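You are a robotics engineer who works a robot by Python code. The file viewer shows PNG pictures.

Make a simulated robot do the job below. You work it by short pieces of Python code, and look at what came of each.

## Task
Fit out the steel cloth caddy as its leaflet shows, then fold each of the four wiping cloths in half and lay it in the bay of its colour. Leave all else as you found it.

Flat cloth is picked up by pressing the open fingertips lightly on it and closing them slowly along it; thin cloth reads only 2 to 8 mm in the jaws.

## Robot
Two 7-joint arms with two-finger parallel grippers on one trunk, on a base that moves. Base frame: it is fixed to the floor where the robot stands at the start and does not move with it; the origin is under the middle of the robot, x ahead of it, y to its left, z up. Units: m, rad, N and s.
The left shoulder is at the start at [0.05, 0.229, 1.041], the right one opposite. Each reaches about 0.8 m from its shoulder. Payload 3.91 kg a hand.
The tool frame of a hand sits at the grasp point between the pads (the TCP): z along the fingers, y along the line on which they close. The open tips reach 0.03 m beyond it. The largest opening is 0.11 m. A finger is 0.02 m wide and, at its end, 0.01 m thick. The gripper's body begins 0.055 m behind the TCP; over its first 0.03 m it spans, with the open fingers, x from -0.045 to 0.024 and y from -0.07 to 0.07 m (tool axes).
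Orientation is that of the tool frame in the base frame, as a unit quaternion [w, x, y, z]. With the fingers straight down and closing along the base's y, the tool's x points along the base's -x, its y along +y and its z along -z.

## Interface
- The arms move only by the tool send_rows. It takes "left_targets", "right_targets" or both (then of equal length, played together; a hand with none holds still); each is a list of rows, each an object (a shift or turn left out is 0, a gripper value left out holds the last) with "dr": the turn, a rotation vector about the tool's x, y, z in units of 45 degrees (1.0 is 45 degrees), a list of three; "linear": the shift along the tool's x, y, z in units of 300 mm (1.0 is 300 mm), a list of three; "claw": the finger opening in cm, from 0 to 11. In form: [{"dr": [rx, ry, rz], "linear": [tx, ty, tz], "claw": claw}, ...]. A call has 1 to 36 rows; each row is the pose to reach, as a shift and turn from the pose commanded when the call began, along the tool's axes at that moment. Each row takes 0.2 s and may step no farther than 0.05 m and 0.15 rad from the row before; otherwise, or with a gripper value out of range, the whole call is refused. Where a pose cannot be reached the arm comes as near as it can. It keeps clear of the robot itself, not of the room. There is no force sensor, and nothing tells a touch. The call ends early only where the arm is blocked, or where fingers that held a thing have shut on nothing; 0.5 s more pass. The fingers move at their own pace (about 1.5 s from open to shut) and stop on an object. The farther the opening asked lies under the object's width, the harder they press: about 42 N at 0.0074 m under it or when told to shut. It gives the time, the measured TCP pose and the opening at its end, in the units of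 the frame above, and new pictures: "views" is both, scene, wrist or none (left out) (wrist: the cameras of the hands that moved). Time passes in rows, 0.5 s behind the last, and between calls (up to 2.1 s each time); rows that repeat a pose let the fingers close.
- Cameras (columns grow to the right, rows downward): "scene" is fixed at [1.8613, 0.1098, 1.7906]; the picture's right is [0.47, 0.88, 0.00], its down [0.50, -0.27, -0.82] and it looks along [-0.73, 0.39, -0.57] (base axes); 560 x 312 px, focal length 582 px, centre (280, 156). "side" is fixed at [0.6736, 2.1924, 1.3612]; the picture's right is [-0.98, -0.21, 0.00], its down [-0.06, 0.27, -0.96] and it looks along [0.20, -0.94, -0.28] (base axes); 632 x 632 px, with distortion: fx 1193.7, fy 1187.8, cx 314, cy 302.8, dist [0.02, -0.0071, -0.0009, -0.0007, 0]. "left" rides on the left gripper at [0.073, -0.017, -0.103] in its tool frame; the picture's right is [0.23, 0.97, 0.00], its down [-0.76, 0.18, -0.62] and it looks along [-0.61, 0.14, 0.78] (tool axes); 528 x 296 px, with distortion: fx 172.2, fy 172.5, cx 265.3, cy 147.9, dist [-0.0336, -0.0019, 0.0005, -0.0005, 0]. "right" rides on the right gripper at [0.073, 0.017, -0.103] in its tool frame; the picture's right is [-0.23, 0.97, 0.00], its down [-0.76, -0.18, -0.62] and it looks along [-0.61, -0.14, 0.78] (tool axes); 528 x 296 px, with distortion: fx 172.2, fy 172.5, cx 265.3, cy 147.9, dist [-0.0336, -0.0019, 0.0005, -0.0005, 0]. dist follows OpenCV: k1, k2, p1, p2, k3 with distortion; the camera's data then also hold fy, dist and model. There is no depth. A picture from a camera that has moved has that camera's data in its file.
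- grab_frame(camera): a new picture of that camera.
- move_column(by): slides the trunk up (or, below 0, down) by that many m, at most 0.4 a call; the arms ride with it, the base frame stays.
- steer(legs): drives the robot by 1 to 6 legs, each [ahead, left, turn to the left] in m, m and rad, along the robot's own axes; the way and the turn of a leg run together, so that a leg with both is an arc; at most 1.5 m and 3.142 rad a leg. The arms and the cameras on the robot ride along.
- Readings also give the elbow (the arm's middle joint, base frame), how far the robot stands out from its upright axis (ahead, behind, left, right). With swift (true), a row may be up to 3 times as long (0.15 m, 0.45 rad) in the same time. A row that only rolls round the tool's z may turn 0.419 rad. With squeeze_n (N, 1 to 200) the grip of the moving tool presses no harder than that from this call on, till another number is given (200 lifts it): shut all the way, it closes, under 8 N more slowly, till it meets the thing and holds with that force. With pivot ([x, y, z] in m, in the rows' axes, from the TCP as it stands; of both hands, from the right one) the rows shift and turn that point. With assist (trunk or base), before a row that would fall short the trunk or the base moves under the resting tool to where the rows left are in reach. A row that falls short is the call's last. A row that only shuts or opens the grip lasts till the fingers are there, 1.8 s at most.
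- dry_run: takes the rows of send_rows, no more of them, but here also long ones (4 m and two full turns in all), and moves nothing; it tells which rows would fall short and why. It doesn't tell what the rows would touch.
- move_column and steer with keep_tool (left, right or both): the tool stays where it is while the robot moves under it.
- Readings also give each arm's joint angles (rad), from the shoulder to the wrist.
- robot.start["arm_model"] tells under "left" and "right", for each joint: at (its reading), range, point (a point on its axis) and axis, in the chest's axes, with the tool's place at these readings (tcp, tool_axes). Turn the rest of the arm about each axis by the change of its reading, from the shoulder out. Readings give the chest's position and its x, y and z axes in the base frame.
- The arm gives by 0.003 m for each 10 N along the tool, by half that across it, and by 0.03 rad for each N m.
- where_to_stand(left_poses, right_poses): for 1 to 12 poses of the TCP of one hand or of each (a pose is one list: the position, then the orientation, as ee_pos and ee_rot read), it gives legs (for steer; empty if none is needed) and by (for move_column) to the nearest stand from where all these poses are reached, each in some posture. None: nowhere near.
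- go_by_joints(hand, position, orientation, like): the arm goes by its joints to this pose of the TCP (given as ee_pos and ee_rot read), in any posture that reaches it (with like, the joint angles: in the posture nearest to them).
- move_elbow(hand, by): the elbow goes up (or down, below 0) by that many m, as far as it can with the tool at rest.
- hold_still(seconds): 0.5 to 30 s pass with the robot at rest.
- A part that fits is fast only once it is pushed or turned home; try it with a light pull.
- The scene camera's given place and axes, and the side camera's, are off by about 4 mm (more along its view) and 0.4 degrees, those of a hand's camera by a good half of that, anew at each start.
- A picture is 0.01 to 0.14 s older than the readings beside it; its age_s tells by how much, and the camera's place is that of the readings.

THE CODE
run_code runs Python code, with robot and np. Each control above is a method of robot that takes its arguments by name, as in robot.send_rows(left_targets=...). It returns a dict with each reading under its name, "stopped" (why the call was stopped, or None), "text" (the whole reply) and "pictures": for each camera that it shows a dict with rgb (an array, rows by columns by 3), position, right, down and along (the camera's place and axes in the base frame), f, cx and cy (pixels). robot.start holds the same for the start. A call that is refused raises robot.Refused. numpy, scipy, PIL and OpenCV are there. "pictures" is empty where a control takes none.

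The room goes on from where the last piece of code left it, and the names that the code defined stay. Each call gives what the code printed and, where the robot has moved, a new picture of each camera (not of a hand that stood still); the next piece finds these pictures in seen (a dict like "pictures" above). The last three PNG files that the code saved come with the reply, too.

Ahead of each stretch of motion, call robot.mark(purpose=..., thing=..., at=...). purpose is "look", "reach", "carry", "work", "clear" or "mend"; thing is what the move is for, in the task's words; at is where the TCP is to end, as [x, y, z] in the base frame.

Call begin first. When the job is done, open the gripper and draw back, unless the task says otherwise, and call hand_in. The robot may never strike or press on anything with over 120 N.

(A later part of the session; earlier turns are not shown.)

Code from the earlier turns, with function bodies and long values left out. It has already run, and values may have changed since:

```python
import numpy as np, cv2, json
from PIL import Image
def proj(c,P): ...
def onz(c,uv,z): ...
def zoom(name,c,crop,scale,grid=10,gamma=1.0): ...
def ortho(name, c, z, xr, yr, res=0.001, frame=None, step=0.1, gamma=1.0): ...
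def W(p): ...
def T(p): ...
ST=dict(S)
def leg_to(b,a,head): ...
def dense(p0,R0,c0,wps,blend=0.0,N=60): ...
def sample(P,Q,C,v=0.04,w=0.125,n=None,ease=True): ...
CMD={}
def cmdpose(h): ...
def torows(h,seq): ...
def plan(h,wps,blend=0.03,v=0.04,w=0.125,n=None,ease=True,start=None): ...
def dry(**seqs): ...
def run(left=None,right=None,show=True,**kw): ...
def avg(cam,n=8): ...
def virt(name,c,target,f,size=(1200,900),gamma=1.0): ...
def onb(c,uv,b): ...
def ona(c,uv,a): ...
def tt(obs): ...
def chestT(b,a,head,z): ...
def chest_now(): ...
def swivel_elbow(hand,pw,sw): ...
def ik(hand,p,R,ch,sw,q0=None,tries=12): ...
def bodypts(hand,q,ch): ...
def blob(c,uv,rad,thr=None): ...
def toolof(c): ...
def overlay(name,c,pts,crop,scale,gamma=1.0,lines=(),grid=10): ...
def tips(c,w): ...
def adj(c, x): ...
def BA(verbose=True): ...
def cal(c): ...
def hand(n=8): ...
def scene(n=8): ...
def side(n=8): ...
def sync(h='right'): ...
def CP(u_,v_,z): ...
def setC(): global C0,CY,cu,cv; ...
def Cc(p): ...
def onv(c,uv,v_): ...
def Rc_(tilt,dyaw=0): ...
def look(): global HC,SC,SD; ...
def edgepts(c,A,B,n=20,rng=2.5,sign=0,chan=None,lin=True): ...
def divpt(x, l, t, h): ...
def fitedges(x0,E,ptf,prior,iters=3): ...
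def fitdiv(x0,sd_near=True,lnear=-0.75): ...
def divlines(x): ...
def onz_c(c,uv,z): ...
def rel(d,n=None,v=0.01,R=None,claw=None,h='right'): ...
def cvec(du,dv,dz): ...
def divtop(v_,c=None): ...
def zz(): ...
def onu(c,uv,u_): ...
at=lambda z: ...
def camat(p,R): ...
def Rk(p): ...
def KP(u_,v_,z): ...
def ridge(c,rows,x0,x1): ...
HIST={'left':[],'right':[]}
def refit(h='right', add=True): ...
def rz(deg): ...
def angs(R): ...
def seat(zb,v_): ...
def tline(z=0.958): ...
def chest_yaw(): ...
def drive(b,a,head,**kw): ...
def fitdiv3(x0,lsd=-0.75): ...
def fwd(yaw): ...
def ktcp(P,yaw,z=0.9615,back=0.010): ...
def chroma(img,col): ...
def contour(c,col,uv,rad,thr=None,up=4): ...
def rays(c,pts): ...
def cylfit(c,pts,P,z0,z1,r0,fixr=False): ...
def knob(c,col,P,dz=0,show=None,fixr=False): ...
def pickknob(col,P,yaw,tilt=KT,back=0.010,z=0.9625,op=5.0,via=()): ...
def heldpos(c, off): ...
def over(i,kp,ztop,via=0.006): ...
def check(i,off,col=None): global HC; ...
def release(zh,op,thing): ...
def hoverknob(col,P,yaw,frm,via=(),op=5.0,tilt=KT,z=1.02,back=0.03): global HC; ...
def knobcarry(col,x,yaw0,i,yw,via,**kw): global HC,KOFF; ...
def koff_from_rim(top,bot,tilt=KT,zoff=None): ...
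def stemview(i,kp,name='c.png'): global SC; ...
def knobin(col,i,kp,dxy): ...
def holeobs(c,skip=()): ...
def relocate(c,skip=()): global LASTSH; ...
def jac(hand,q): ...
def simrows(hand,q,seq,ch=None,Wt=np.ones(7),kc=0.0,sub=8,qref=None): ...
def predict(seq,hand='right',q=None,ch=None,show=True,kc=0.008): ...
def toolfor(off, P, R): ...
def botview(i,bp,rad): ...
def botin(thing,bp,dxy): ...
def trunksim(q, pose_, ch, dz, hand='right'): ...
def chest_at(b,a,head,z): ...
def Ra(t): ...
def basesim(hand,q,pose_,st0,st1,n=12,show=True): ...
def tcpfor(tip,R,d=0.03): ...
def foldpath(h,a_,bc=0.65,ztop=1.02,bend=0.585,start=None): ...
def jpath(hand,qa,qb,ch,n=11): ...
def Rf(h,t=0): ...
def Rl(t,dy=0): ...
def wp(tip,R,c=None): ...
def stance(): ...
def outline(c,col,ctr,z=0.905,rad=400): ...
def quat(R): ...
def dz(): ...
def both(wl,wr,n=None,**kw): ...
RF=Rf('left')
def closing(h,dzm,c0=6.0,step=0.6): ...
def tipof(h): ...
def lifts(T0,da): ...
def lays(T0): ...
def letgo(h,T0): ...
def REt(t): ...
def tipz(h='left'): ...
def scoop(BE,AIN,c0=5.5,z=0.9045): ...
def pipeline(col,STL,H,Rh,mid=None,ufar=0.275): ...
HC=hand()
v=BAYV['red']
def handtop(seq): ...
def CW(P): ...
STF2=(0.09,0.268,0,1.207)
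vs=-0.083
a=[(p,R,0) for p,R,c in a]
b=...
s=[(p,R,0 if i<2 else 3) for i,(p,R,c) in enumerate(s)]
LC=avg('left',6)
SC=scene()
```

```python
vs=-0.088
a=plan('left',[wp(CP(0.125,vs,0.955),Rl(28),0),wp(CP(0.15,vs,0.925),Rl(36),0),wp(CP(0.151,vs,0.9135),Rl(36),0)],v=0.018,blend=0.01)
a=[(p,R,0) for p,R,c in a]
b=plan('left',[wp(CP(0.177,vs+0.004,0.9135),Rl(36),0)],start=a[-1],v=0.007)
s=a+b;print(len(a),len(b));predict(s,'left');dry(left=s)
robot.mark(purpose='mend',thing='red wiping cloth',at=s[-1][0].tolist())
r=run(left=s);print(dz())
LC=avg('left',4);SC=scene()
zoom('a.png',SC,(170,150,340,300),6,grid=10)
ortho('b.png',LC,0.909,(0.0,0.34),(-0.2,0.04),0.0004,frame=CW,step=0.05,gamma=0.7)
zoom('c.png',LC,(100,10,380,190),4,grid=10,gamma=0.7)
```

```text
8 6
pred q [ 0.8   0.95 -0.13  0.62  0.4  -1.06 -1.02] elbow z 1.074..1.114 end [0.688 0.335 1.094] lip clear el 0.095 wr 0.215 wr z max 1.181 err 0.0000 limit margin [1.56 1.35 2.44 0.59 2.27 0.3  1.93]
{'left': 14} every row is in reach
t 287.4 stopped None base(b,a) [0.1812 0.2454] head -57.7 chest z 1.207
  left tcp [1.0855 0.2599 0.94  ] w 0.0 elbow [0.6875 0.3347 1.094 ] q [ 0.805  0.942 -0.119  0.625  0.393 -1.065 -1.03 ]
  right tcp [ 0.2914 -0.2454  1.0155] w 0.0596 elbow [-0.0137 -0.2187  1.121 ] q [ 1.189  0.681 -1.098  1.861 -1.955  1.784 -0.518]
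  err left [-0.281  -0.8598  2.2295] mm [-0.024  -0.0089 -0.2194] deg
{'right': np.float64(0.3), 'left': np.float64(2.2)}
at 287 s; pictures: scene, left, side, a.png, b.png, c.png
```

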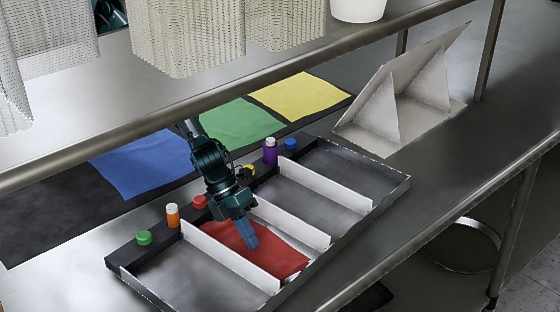

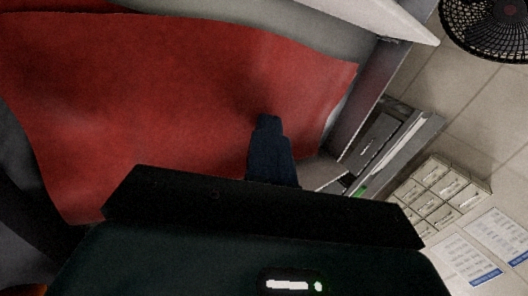

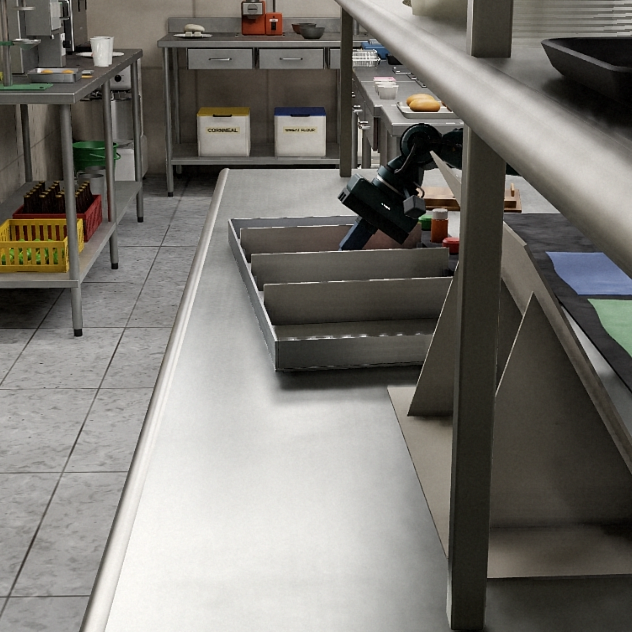

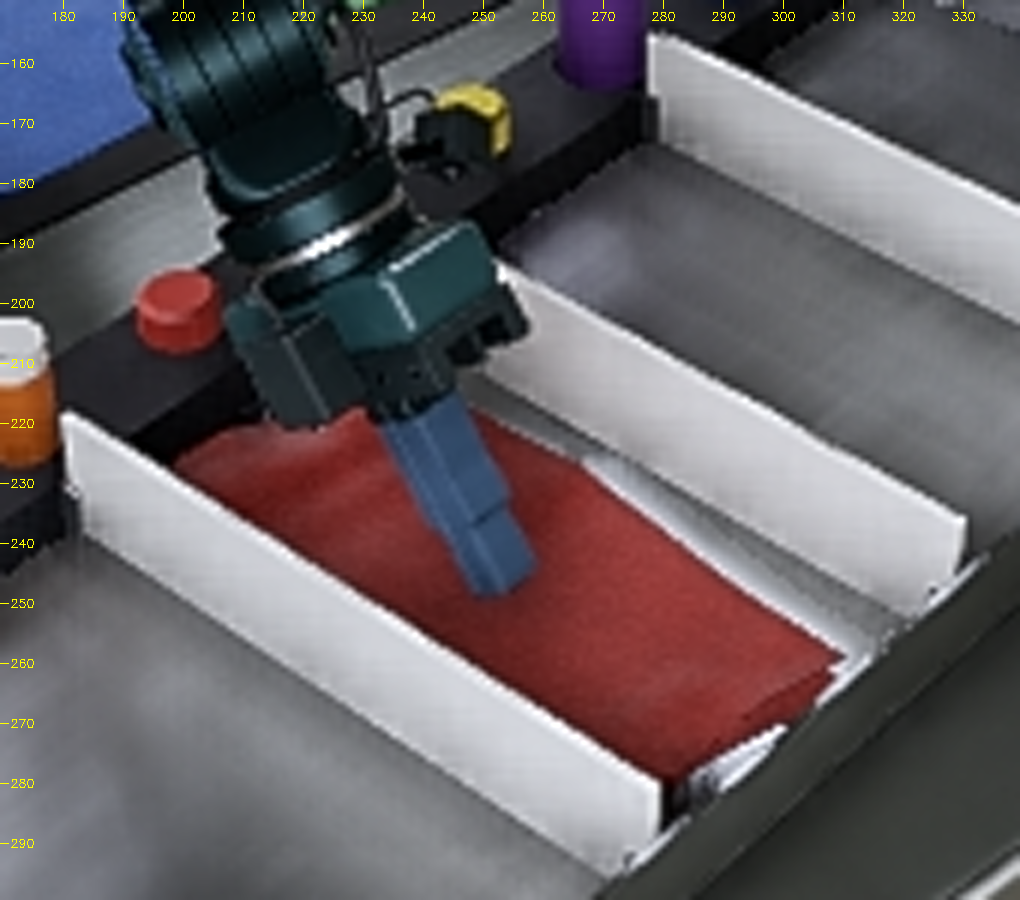

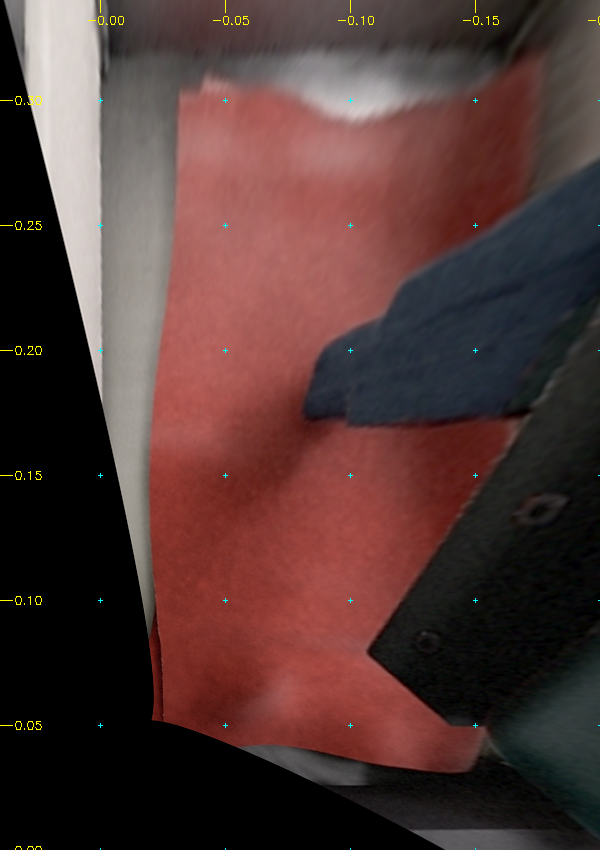

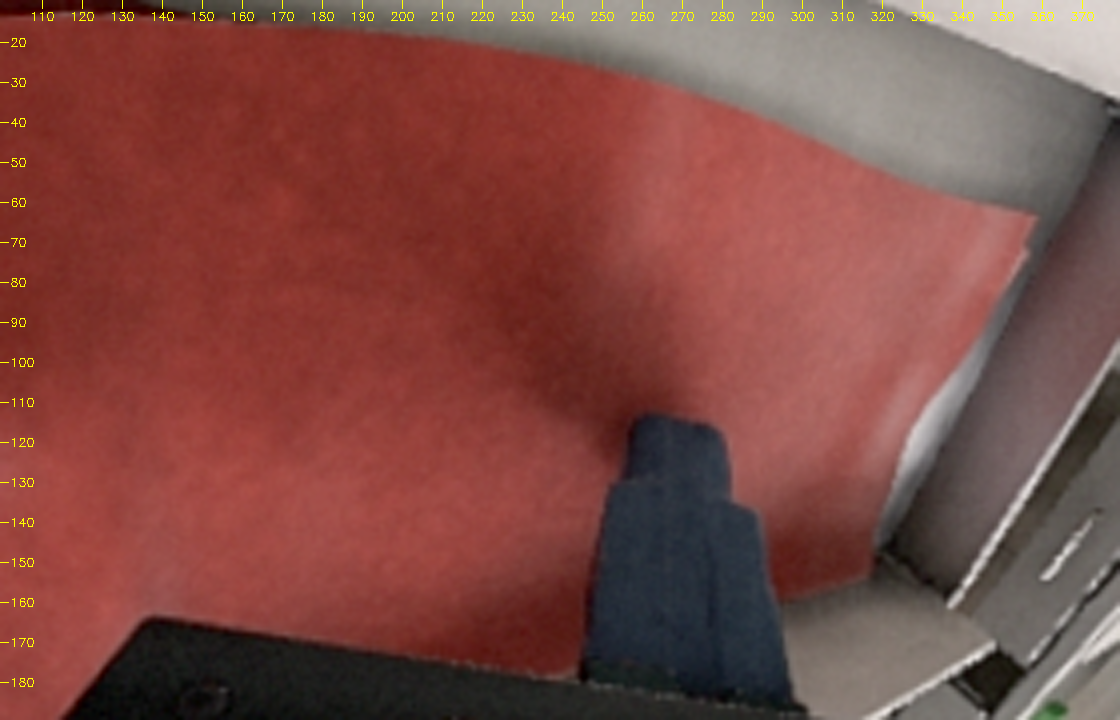

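```python
s=plan('left',[wp(CP(0.165,vs,0.96),Rl(38),0),wp(CP(0.07,vs+0.005,1.01),Rl(42),3),wp(CP(-0.03,v,1.02),Rl(45,-6),6),wp((0.79,0.2,1.02),Rl(50,-25),6)],blend=0.02,v=0.035)
Q=predict(s,'left');q1=basesim('left',Q[-1],s[-1],stance(),STF2)
robot.mark(purpose='clear',thing='red wiping cloth',at=s[-1][0].tolist())
r=run(left=s);refit('left')
SC=scene();SD=side();LC=avg('left',4)
zoom('a.png',SC,(170,150,340,300),6,grid=10)
q1=basesim('left',np.array(ST['left_joint angles']),s[-1],stance(),STF2)
```

```text
pred q [-0.42  0.84  0.6   2.44  0.41 -1.58 -0.69] elbow z 1.020..1.091 end [0.565 0.508 1.02 ] lip clear el 0.117 wr 0.042 wr z max 1.175 err 0.0000 limit margin [0.53 1.25 1.96 0.07 2.38 0.36 2.01]
basesim q [ 1.11 -0.1  -0.85  1.04  0.32 -1.12 -1.03] elbow z 1.020..1.082 bmax 0.58 [0.421 0.452 1.082] err 0.0000 marg [0.71 0.31 1.72 0.14 2.45 0.44 1.97] j2max 1.03
t 290.4 stopped None base(b,a) [0.1812 0.2454] head -57.7 chest z 1.207
  left tcp [0.7679 0.2072 1.0395] w 0.0596 elbow [0.5652 0.5085 1.0201] q [-0.426  0.845  0.607  2.443  0.414 -1.581 -0.695]
  right tcp [ 0.2918 -0.2453  1.0155] w 0.0596 elbow [-0.0137 -0.2187  1.121 ] q [ 1.189  0.681 -1.098  1.861 -1.955  1.784 -0.518]
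  err left [-0.2114  0.3228  0.2164] mm [ 0.0109  0.2107 -0.1723] deg
basesim q [ 1.11 -0.1  -0.85  1.04  0.32 -1.12 -1.03] elbow z 1.020..1.082 bmax 0.58 [0.421 0.452 1.082] err 0.0000 marg [0.71 0.31 1.71 0.14 2.45 0.44 1.98] j2max 1.03
at 290 s; pictures: scene, left, side, a.png
```

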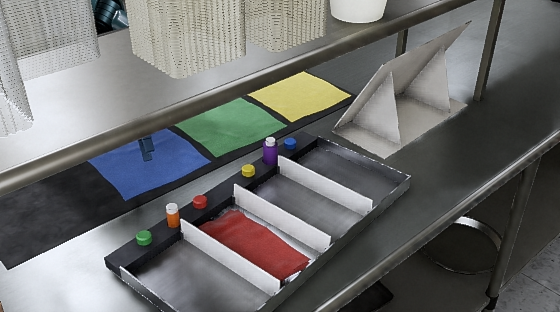

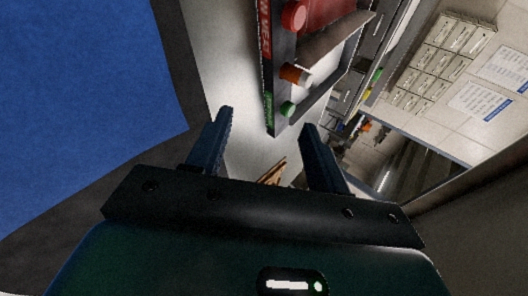

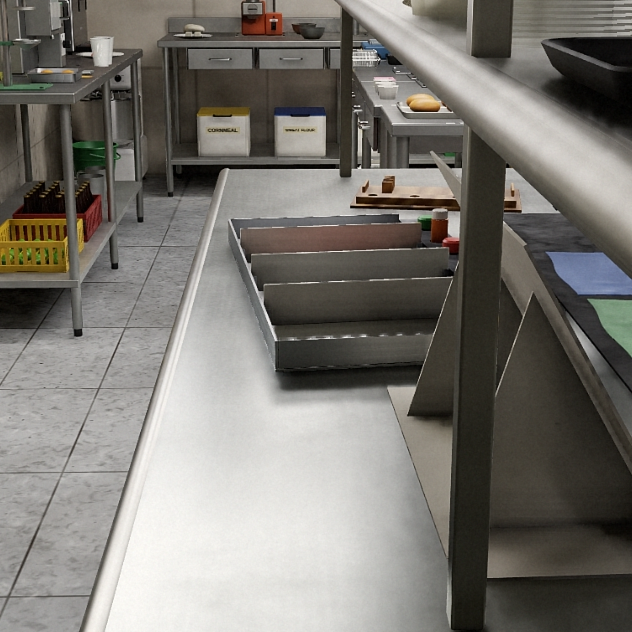

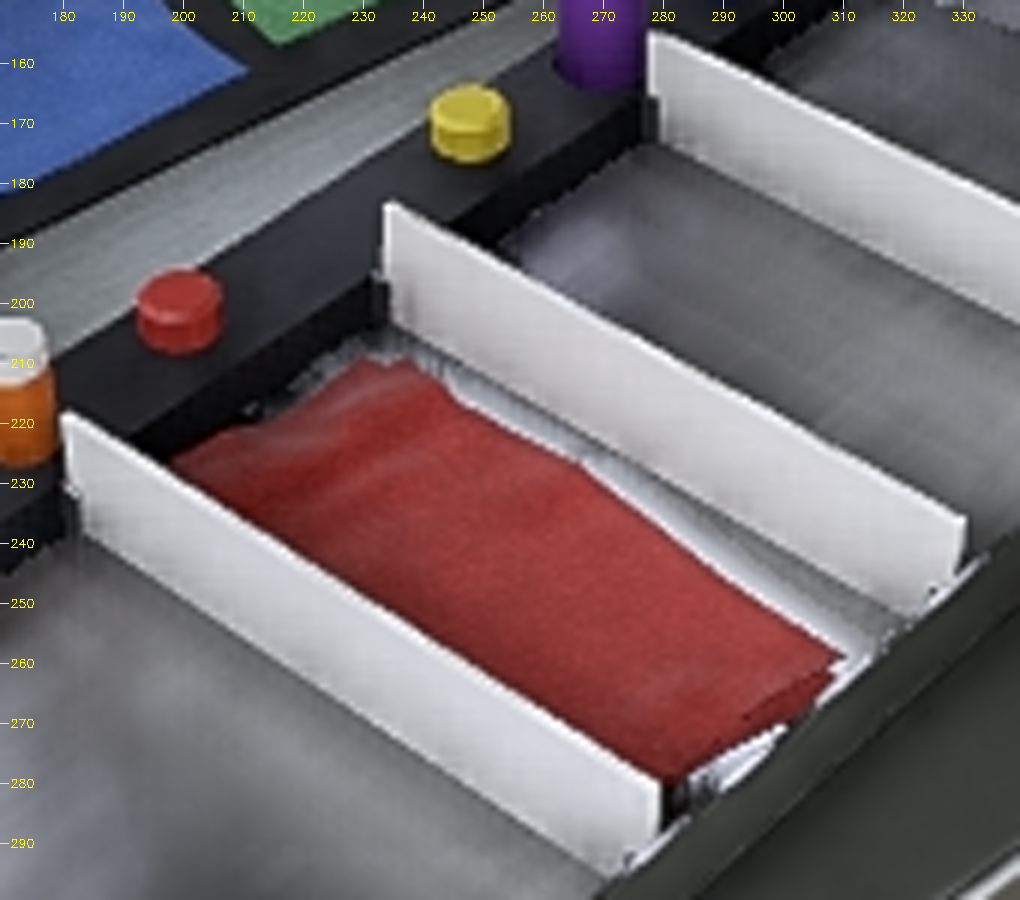

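```python
robot.mark(purpose='reach',thing='blue wiping cloth',at=W(np.array([0.647,0.372,0.935])).tolist())
r=drive(0.09,0.262,0,keep_tool='left');print(r.get('cut short'))
```

```text
t 299.1 stopped None base(b,a) [0.0905 0.2611] head 0.8 chest z 1.2073
  left tcp [0.7684 0.2138 1.0394] w 0.0596 elbow [0.4186 0.4538 1.0801] q [ 1.103 -0.086 -0.843  1.051  0.316 -1.127 -1.037]
  right tcp [0.5645 0.101  1.0156] w 0.0596 elbow [ 0.3811 -0.1444  1.1211] q [ 1.187  0.681 -1.1    1.861 -1.955  1.784 -0.518]
None
at 299 s; pictures: scene, right, left, side
```

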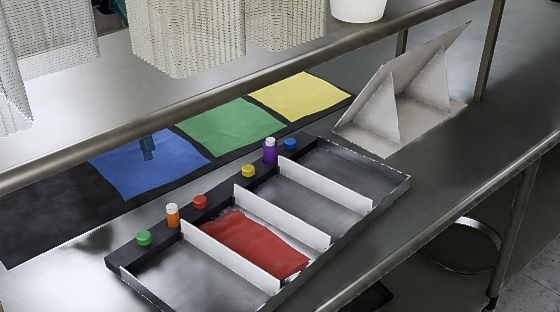

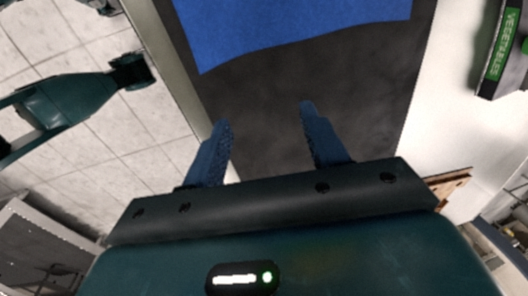

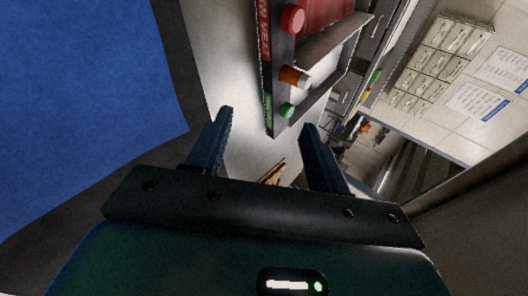

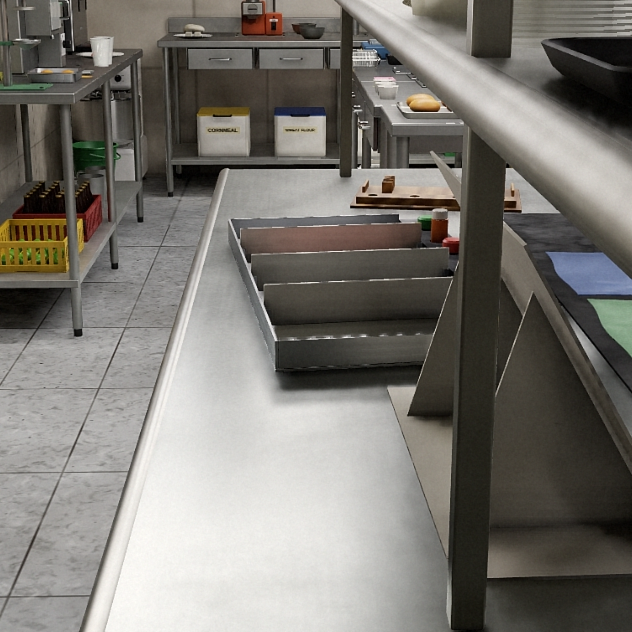

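```python
CMD.pop('right',None);CMD.pop('left',None);HIST['left']=[];HIST['right']=[]
def hover(PLp,PRp,run_=True):
    sl=plan('left',[(PLp+[0.02,-0.01,0.07],Rf('left',12),6),(PLp+[0,0,0.03],RF,6)],v=0.035,blend=0.02)
    sr=plan('right',[(PRp+[0,0,0.03],RF,6)],n=len(sl))
    predict(sl,'left');predict(sr);dry(left=sl,right=sr)
    d=min(np.linalg.norm((a[0]-0.19*a[1][:,2]*t)-(b[0]+b[1]@[0.073,0.017,-0.103])) for a,b in zip(sl,sr) for t in(0.3,0.6,1));print('left hand to right cam',round(d,3))
    return sl,sr
PLp=np.array([0.644,0.373,0.9345]);PRp=np.array([0.642,0.166,0.9352])
sl,sr=hover(PLp,PRp)
```

```text
pred q [ 1.    0.13 -0.67  1.22  0.68 -1.97 -0.97] elbow z 1.053..1.078 end [0.404 0.524 1.053] lip clear el 0.275 wr 0.051 wr z max 1.191 err 0.0001 limit margin [1.87 0.34 1.73 1.06 2.18 0.04 1.97]
pred q [ 1.26  0.33 -1.22  1.24 -1.93  1.7  -0.73] elbow z 1.119..1.123 end [ 0.43  -0.045  1.123] lip clear el 0.240 wr 0.071 wr z max 1.200 err 0.0001 limit margin [1.7  0.73 1.35 0.69 0.91 0.23 2.28]
{'left': 9, 'right': 9} every row is in reach
left hand to right cam 0.114
at 299 s; pictures: scene, side
```

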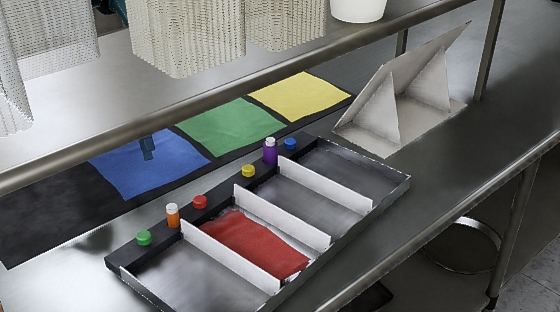

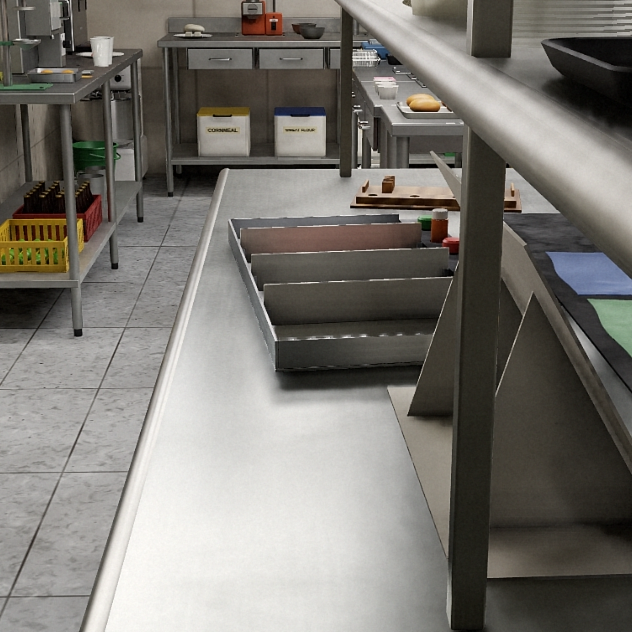

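```python
r=run(left=sl,right=sr);refit('left');refit('right')
def edges(col,PLp,PRp):
    global LC,HC
    LC=avg('left',4);HC=hand(4);out=[]
    for nm,c,P,sg in(('L',LC,PLp,1),('R',HC,PRp,-1)):
        a0=P[1];img=ortho(None,c,0.9055,(0.48,0.82),(a0-0.05,a0+0.05),0.0005,frame=W,step=0)
        ch_=cv2.GaussianBlur(chroma(img,col).astype(np.float32),(0,0),1.5);bs=np.arange(0.82,0.48,-0.0005);as_=np.arange(a0+0.05,a0-0.05,-0.0005)
        if col=='blue': ch_=ch_*np.clip(img.astype(float).sum(2)/150,0,1)
        j=np.argmin(np.abs(as_-(a0+0.008)));pr=ch_[:,j-4:j+5].mean(1);m=pr>0.5*np.percentile(pr,70)
        i0=np.argmin(np.abs(bs-0.645));pa=ch_[i0-6:i0+7].mean(0);ma=pa>0.5*np.percentile(pa,70)
        print(nm,'b %.4f..%.4f mid %.4f'%(bs[m].min(),bs[m].max(),(bs[m].min()+bs[m].max())/2),'edge a %.4f'%(as_[ma].max() if sg>0 else as_[ma].min()))
        out.append(img)
    Image.fromarray(np.hstack(out)).save('a.png')
edges('blue',PLp,PRp)
```

```text
t 301.3 stopped None base(b,a) [0.0905 0.2611] head 0.8 chest z 1.2073
  left tcp [0.6444 0.3733 0.965 ] w 0.0596 elbow [0.4069 0.5307 1.058 ] q [ 1.018  0.157 -0.717  1.215  0.737 -1.95  -0.939]
  right tcp [0.6414 0.1666 0.9654] w 0.0596 elbow [ 0.4297 -0.0428  1.1179] q [ 1.244  0.321 -1.187  1.243 -1.96   1.723 -0.726]
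  err left [0.3548 0.2781 0.5   ] mm [-0.232   0.1086  0.096 ] deg
  err right [-0.5681  0.6074  0.2   ] mm [-0.2508 -0.0523 -0.0649] deg
L b 0.5195..0.7730 mid 0.6463 edge a 0.3970
R b 0.5180..0.7645 mid 0.6413 edge a 0.1400
at 301 s; pictures: scene, right, left, side, a.png
```

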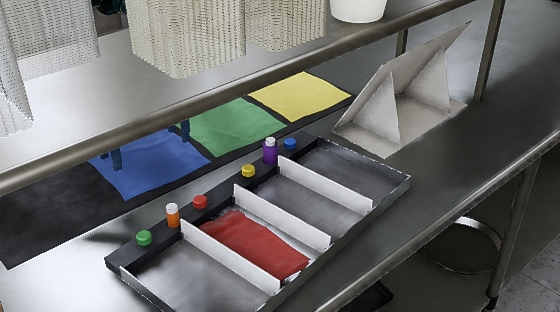

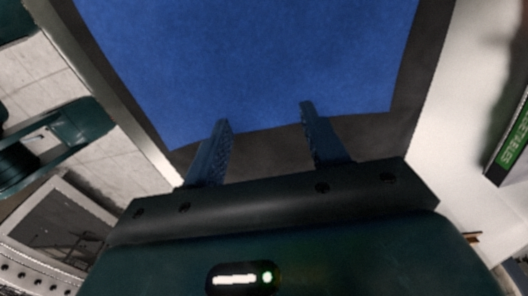

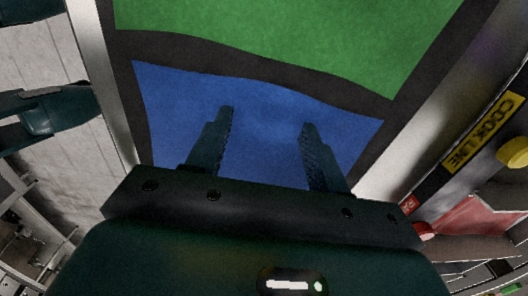

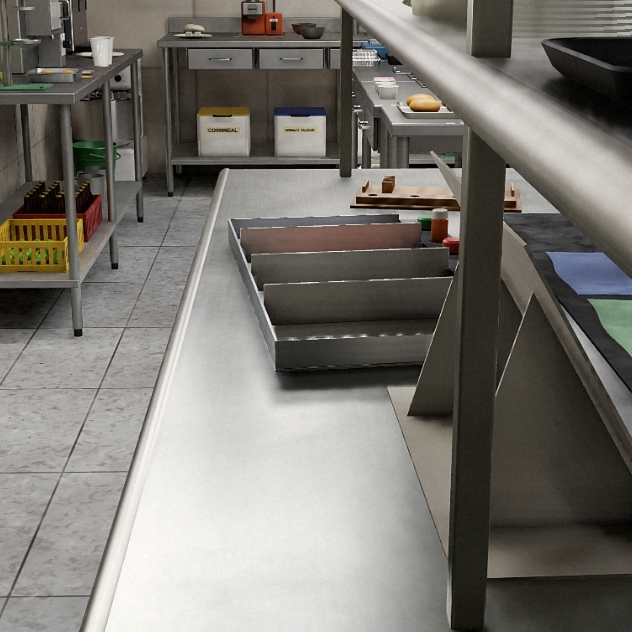

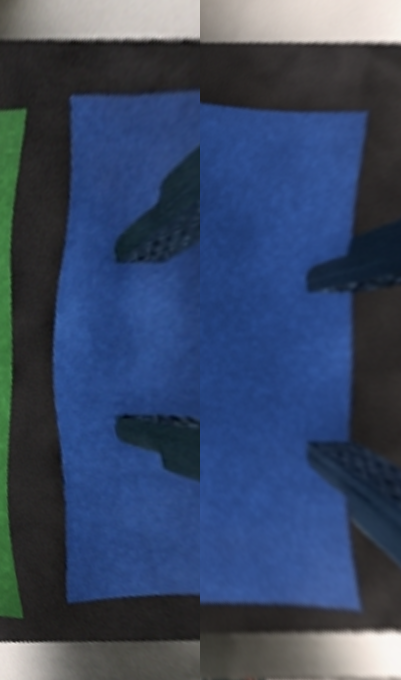

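```python
def tentpinch(col,PLp,PRp):
    global LC,HC
    sl,sr=both([(PLp,RF,6)],[(PRp,RF,6)],n=4)
    r=run(left=sl,right=sr,show=False);d=dz();print('touch',d)
    if min(d.values())<0.7: print('no touch');return False
    robot.mark(purpose='work',thing=col+' wiping cloth',at=W(PLp).tolist())
    def cl(h):
        p,R=CMD[h];p=p+[0,0,(d[h]-1.8)/1000];return [(p,R,c) for c in(5.3,4.4,3.4,2.4,1.3,0)]
    r=run(left=cl('left'),right=cl('right'));print(dz())
    LC=avg('left',4);HC=hand(4)
    A=ortho(None,LC,0.906,(0.48,0.82),(PLp[1]-0.1,PLp[1]+0.08),0.0005,frame=W,step=0);B=ortho(None,HC,0.906,(0.48,0.82),(PRp[1]-0.08,PRp[1]+0.1),0.0005,frame=W,step=0)
    im=np.hstack([A,B]).copy()
    for b_ in np.arange(0.5,0.81,0.05):
        y=int((0.82-b_)/0.0005);cv2.line(im,(0,y),(im.shape[1],y),(0,255,255),1);cv2.putText(im,'%.2f'%b_,(2,y-2),0,.4,(255,255,0),1)
    Image.fromarray(im).save('a.png');return True
PLp=np.array([0.644,0.372,0.934]);PRp=np.array([0.6413,0.165,0.9348])
tentpinch('blue',PLp,PRp)
```

```text
touch {'left': np.float64(2.2), 'right': np.float64(2.2)}
t 305.5 stopped None base(b,a) [0.0905 0.2611] head 0.8 chest z 1.2077
  left tcp [0.6429 0.3716 0.9361] w 0.0081 elbow [0.403  0.5356 1.0528] q [ 1.     0.178 -0.798  1.192  0.768 -1.864 -0.923]
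  right tcp [0.6417 0.1652 0.937 ] w 0.0022 elbow [ 0.4254 -0.043   1.1059] q [ 1.203  0.321 -1.208  1.218 -1.981  1.662 -0.745]
  err left [-1.0784 -0.4382  1.7   ] mm [ 0.393  -0.1274 -0.0649] deg
  err right [0.4167 0.2042 1.8   ] mm [ 0.2322 -0.1087  0.025 ] deg
{'left': np.float64(1.7), 'right': np.float64(1.8)}
at 306 s; pictures: scene, right, left, side, a.png
```

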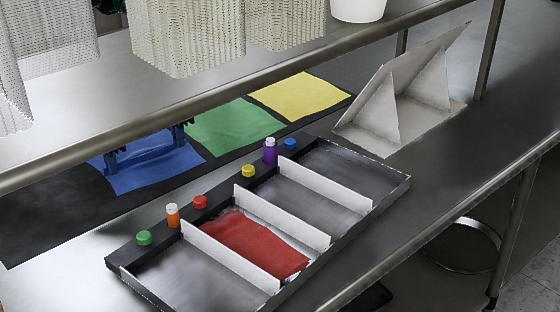

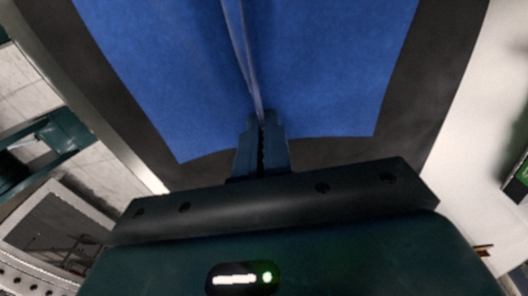

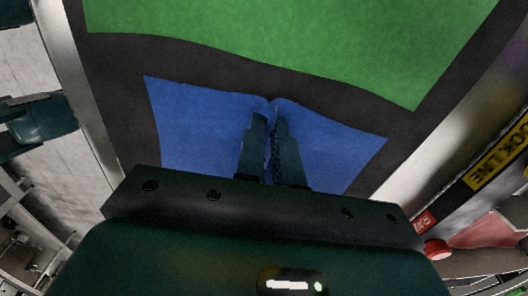

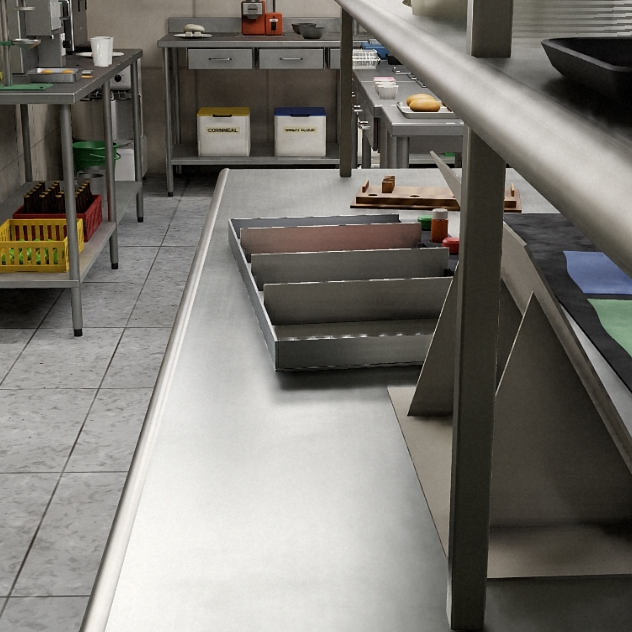

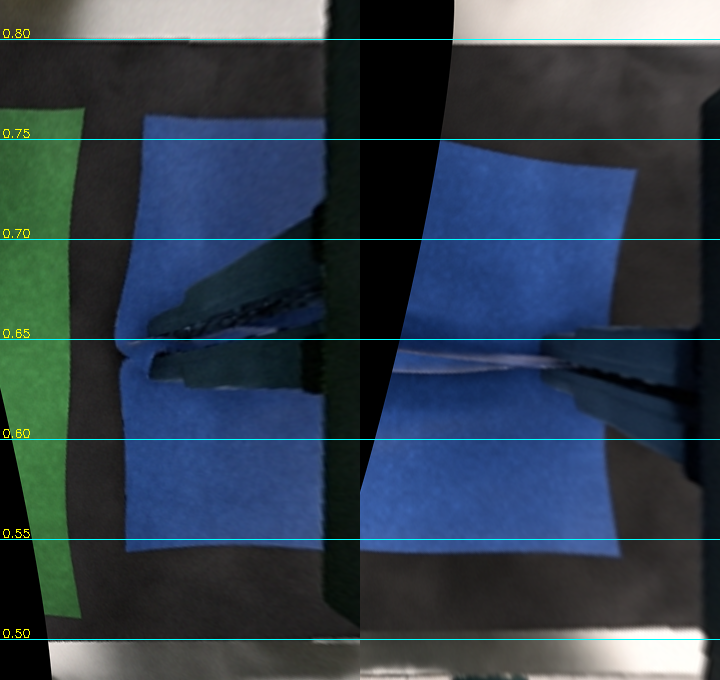

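```python
LC=avg('left',8)
zoom('a.png',LC,(220,80,330,190),9,grid=10,gamma=0.7)
g=robot.grab_frame(camera='left');print(g.keys(),g['text'])
SC=scene();zoom('b.png',SC,(90,100,220,200),8,grid=0)
```

```text
dict_keys(['stopped', 'text', 'taken', 'pictures']) taken
at 306 s; pictures: a.png, b.png
```

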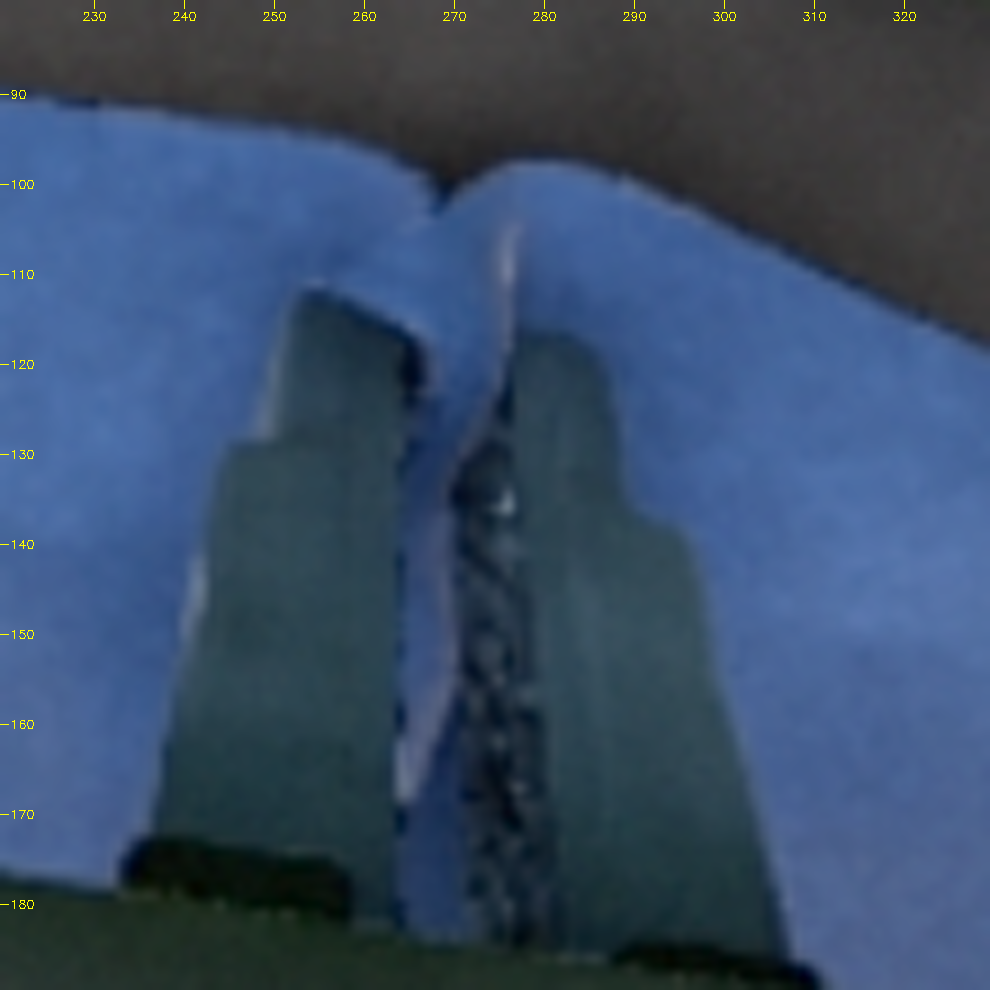

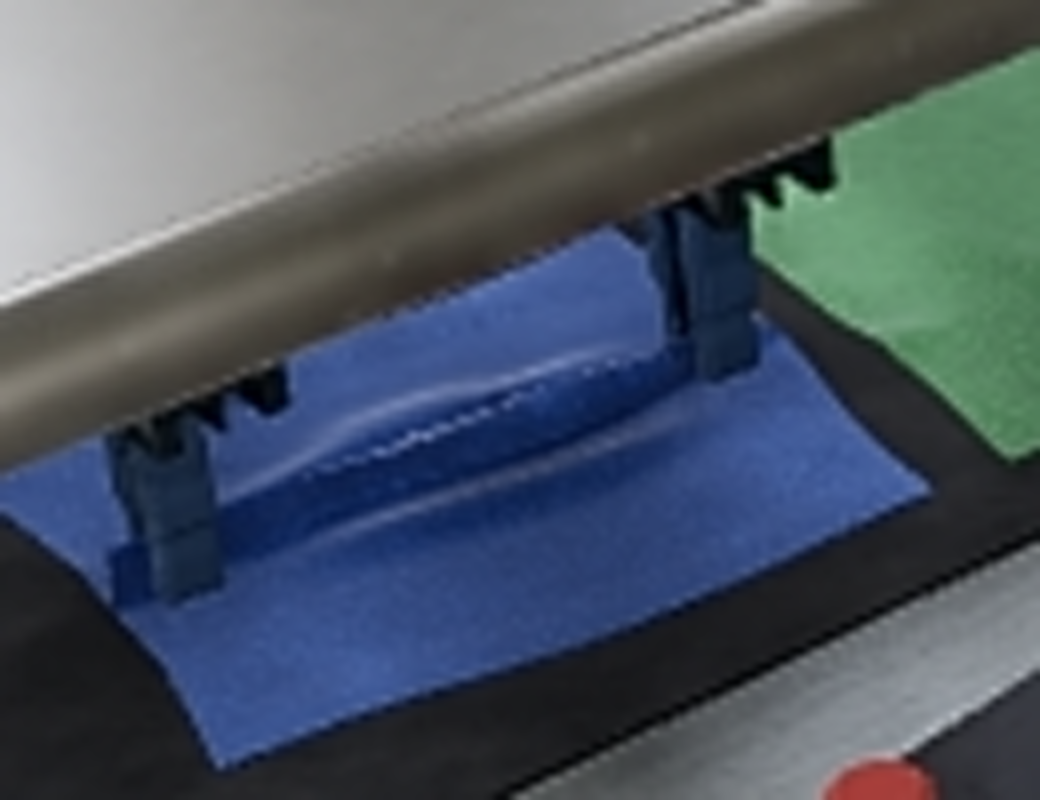

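```python
def tentlift(col,da,ztop=1.034):
    global LC,HC,SC
    out=[]
    pre={h:[(CMD[h][0]+[0,0,z_],CMD[h][1],0) for z_ in(0.002,0.0035,0.005)] for h in('left','right')}
    def L(h):
        T0=tipof(h);return [wp((T0[0]+0.008,T0[1]+da*0.3,0.96),Rf('left',15),0),wp((T0[0]+0.04,T0[1]+da,ztop),Rf('left',40),0)]
    sl=pre['left']+plan('left',L('left'),start=pre['left'][-1],n=9,blend=0.02,v=0.018,w=0.09);sr=pre['right']+plan('right',L('right'),start=pre['right'][-1],n=9,blend=0.02,v=0.018,w=0.09)
    predict(sl,'left');predict(sr)
    robot.mark(purpose='work',thing=col+' wiping cloth',at=sl[-1][0].tolist())
    r=run(left=sl,right=sr)
    LC=avg('left',2);SC=scene();zoom('a.png',LC,(150,20,330,190),5,grid=10,gamma=0.7)
tentlift('blue',-0.02,1.038)
zoom('b.png',SC,(70,90,220,200),7,grid=10)
```

```text
pred q [ 1.02  0.3  -0.85  1.71  0.45 -1.69 -0.72] elbow z 1.053..1.062 end [0.398 0.573 1.062] lip clear el 0.300 wr 0.083 wr z max 1.207 err 0.0001 limit margin [1.94 0.58 1.71 0.8  2.09 0.14 2.08]
pred q [ 1.32  0.58 -1.25  1.79 -2.38  1.48 -0.45] elbow z 1.108..1.146 end [ 0.405 -0.117  1.146] lip clear el 0.250 wr 0.084 wr z max 1.207 err 0.0001 limit margin [1.65 0.72 1.31 0.73 0.48 0.34 2.26]
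t 308.4 stopped None base(b,a) [0.0905 0.2611] head 0.8 chest z 1.2077
  left tcp [0.6641 0.3508 1.0603] w 0.0081 elbow [0.3982 0.5716 1.0591] q [ 1.012  0.298 -0.848  1.721  0.433 -1.693 -0.719]
  right tcp [0.6628 0.1442 1.0607] w 0.0022 elbow [ 0.4049 -0.1161  1.138 ] q [ 1.283  0.576 -1.208  1.787 -2.393  1.497 -0.476]
  err left [-0.5958 -1.1711 -0.6813] mm [ 0.0802 -0.4148 -0.1133] deg
  err right [ 0.8303 -0.8207 -0.2813] mm [0.3319 0.0717 0.301 ] deg
at 309 s; pictures: scene, right, left, side, a.png, b.png
```

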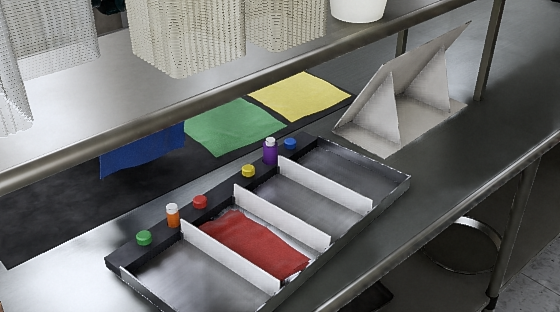

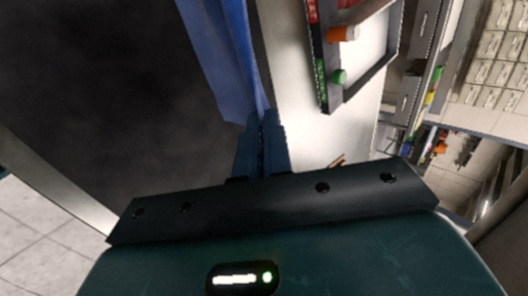

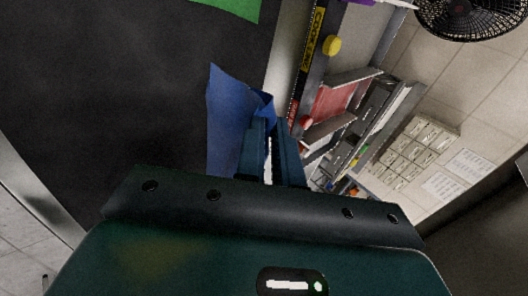

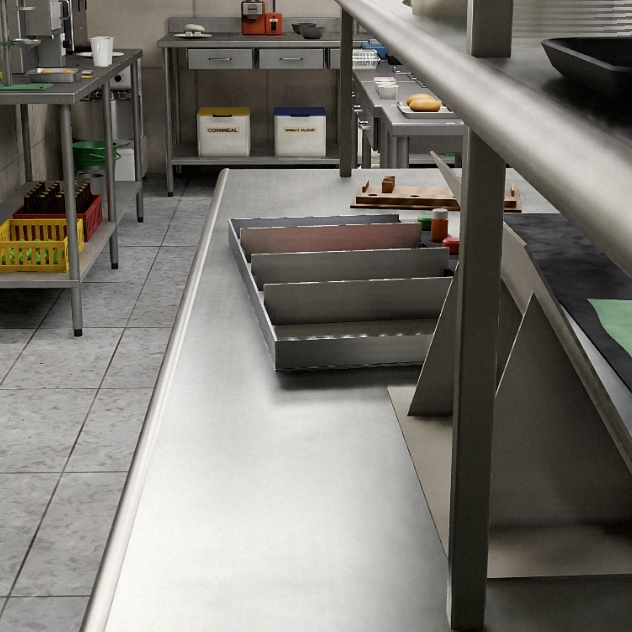

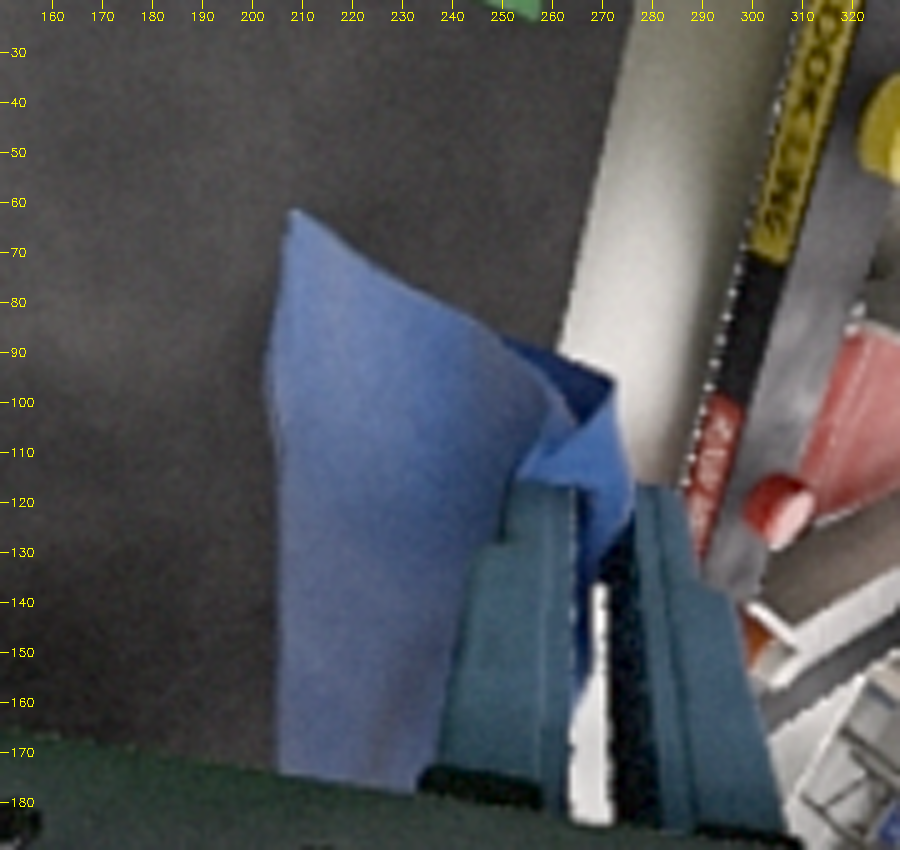

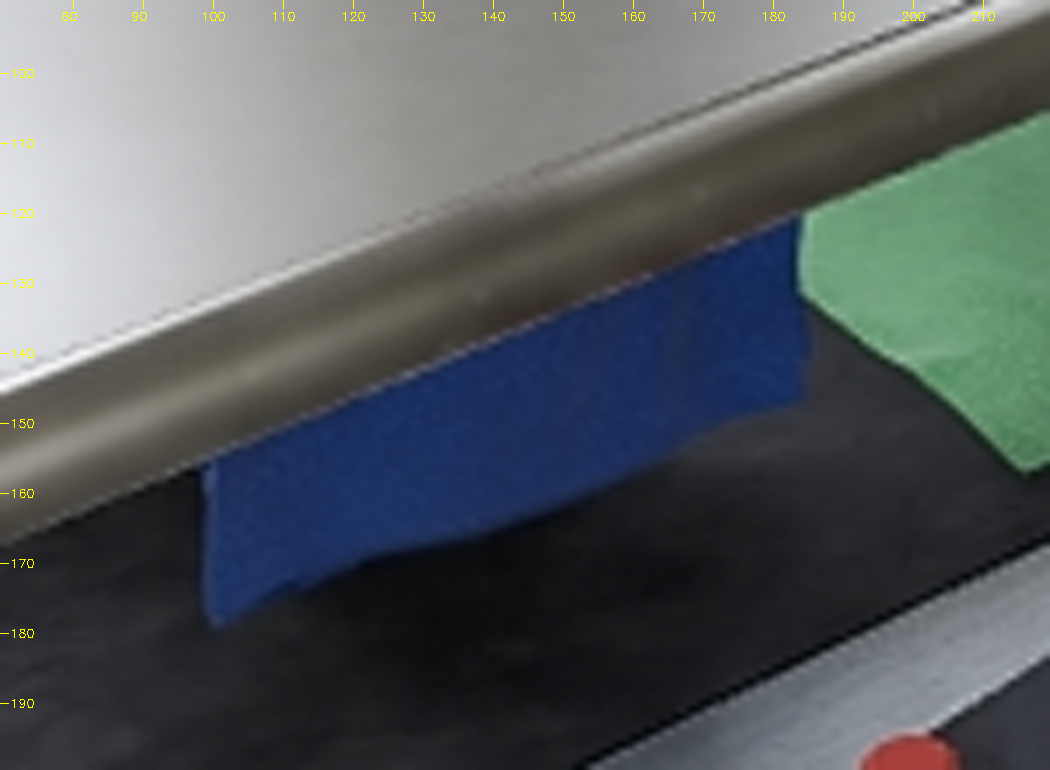

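```python
def tentlay(col):
    global LC,HC,SC
    TL,TR=tipof('left'),tipof('right')
    sl,sr=both(lays(TL),lays(TR),v=0.016,w=0.09,blend=0.02)
    predict(sl,'left');predict(sr);d=dry(left=sl,right=sr)
    robot.mark(purpose='work',thing=col+' wiping cloth',at=sl[-1][0].tolist())
    r=run(left=sl,right=sr)
    LC=avg('left',2);SC=scene();zoom('a.png',LC,(170,20,380,190),5,grid=10,gamma=0.7)
tentlay('blue');zoom('b.png',SC,(70,90,220,200),7,grid=10)
```

```text
pred q [ 0.63  0.48 -1.06  2.11  0.09 -1.61 -0.45] elbow z 0.985..1.055 end [0.311 0.621 0.985] lip clear el 0.307 wr 0.115 wr z max 1.199 err 0.0001 limit margin [1.59 0.71 1.51 0.4  2.44 0.32 2.29]
pred q [ 0.98  0.71 -1.44  2.18 -2.86  1.51 -0.12] elbow z 1.072..1.135 end [ 0.352 -0.15   1.072] lip clear el 0.259 wr 0.117 wr z max 1.199 err 0.0001 limit margin [1.7  0.98 1.13 0.33 0.   0.5  2.55]
{'left': 12, 'right': 12} every row is in reach
t 312.9 stopped None base(b,a) [0.0905 0.2611] head 0.8 chest z 1.2068
  left tcp [0.5442 0.3525 0.9392] w 0.0081 elbow [0.309  0.6205 0.9819] q [ 0.621  0.475 -1.045  2.115  0.094 -1.616 -0.473]
  right tcp [0.5424 0.1445 0.9398] w 0.0022 elbow [ 0.3476 -0.1511  1.0649] q [ 0.948  0.712 -1.395  2.185 -2.866  1.504 -0.147]
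  err left [-0.6068  0.465  -1.0132] mm [ 0.0906  0.3268 -0.273 ] deg
  err right [ 0.3027 -0.5009 -0.4132] mm [ 0.4205 -0.0313  0.3297] deg
at 313 s; pictures: scene, right, left, side, a.png, b.png
```

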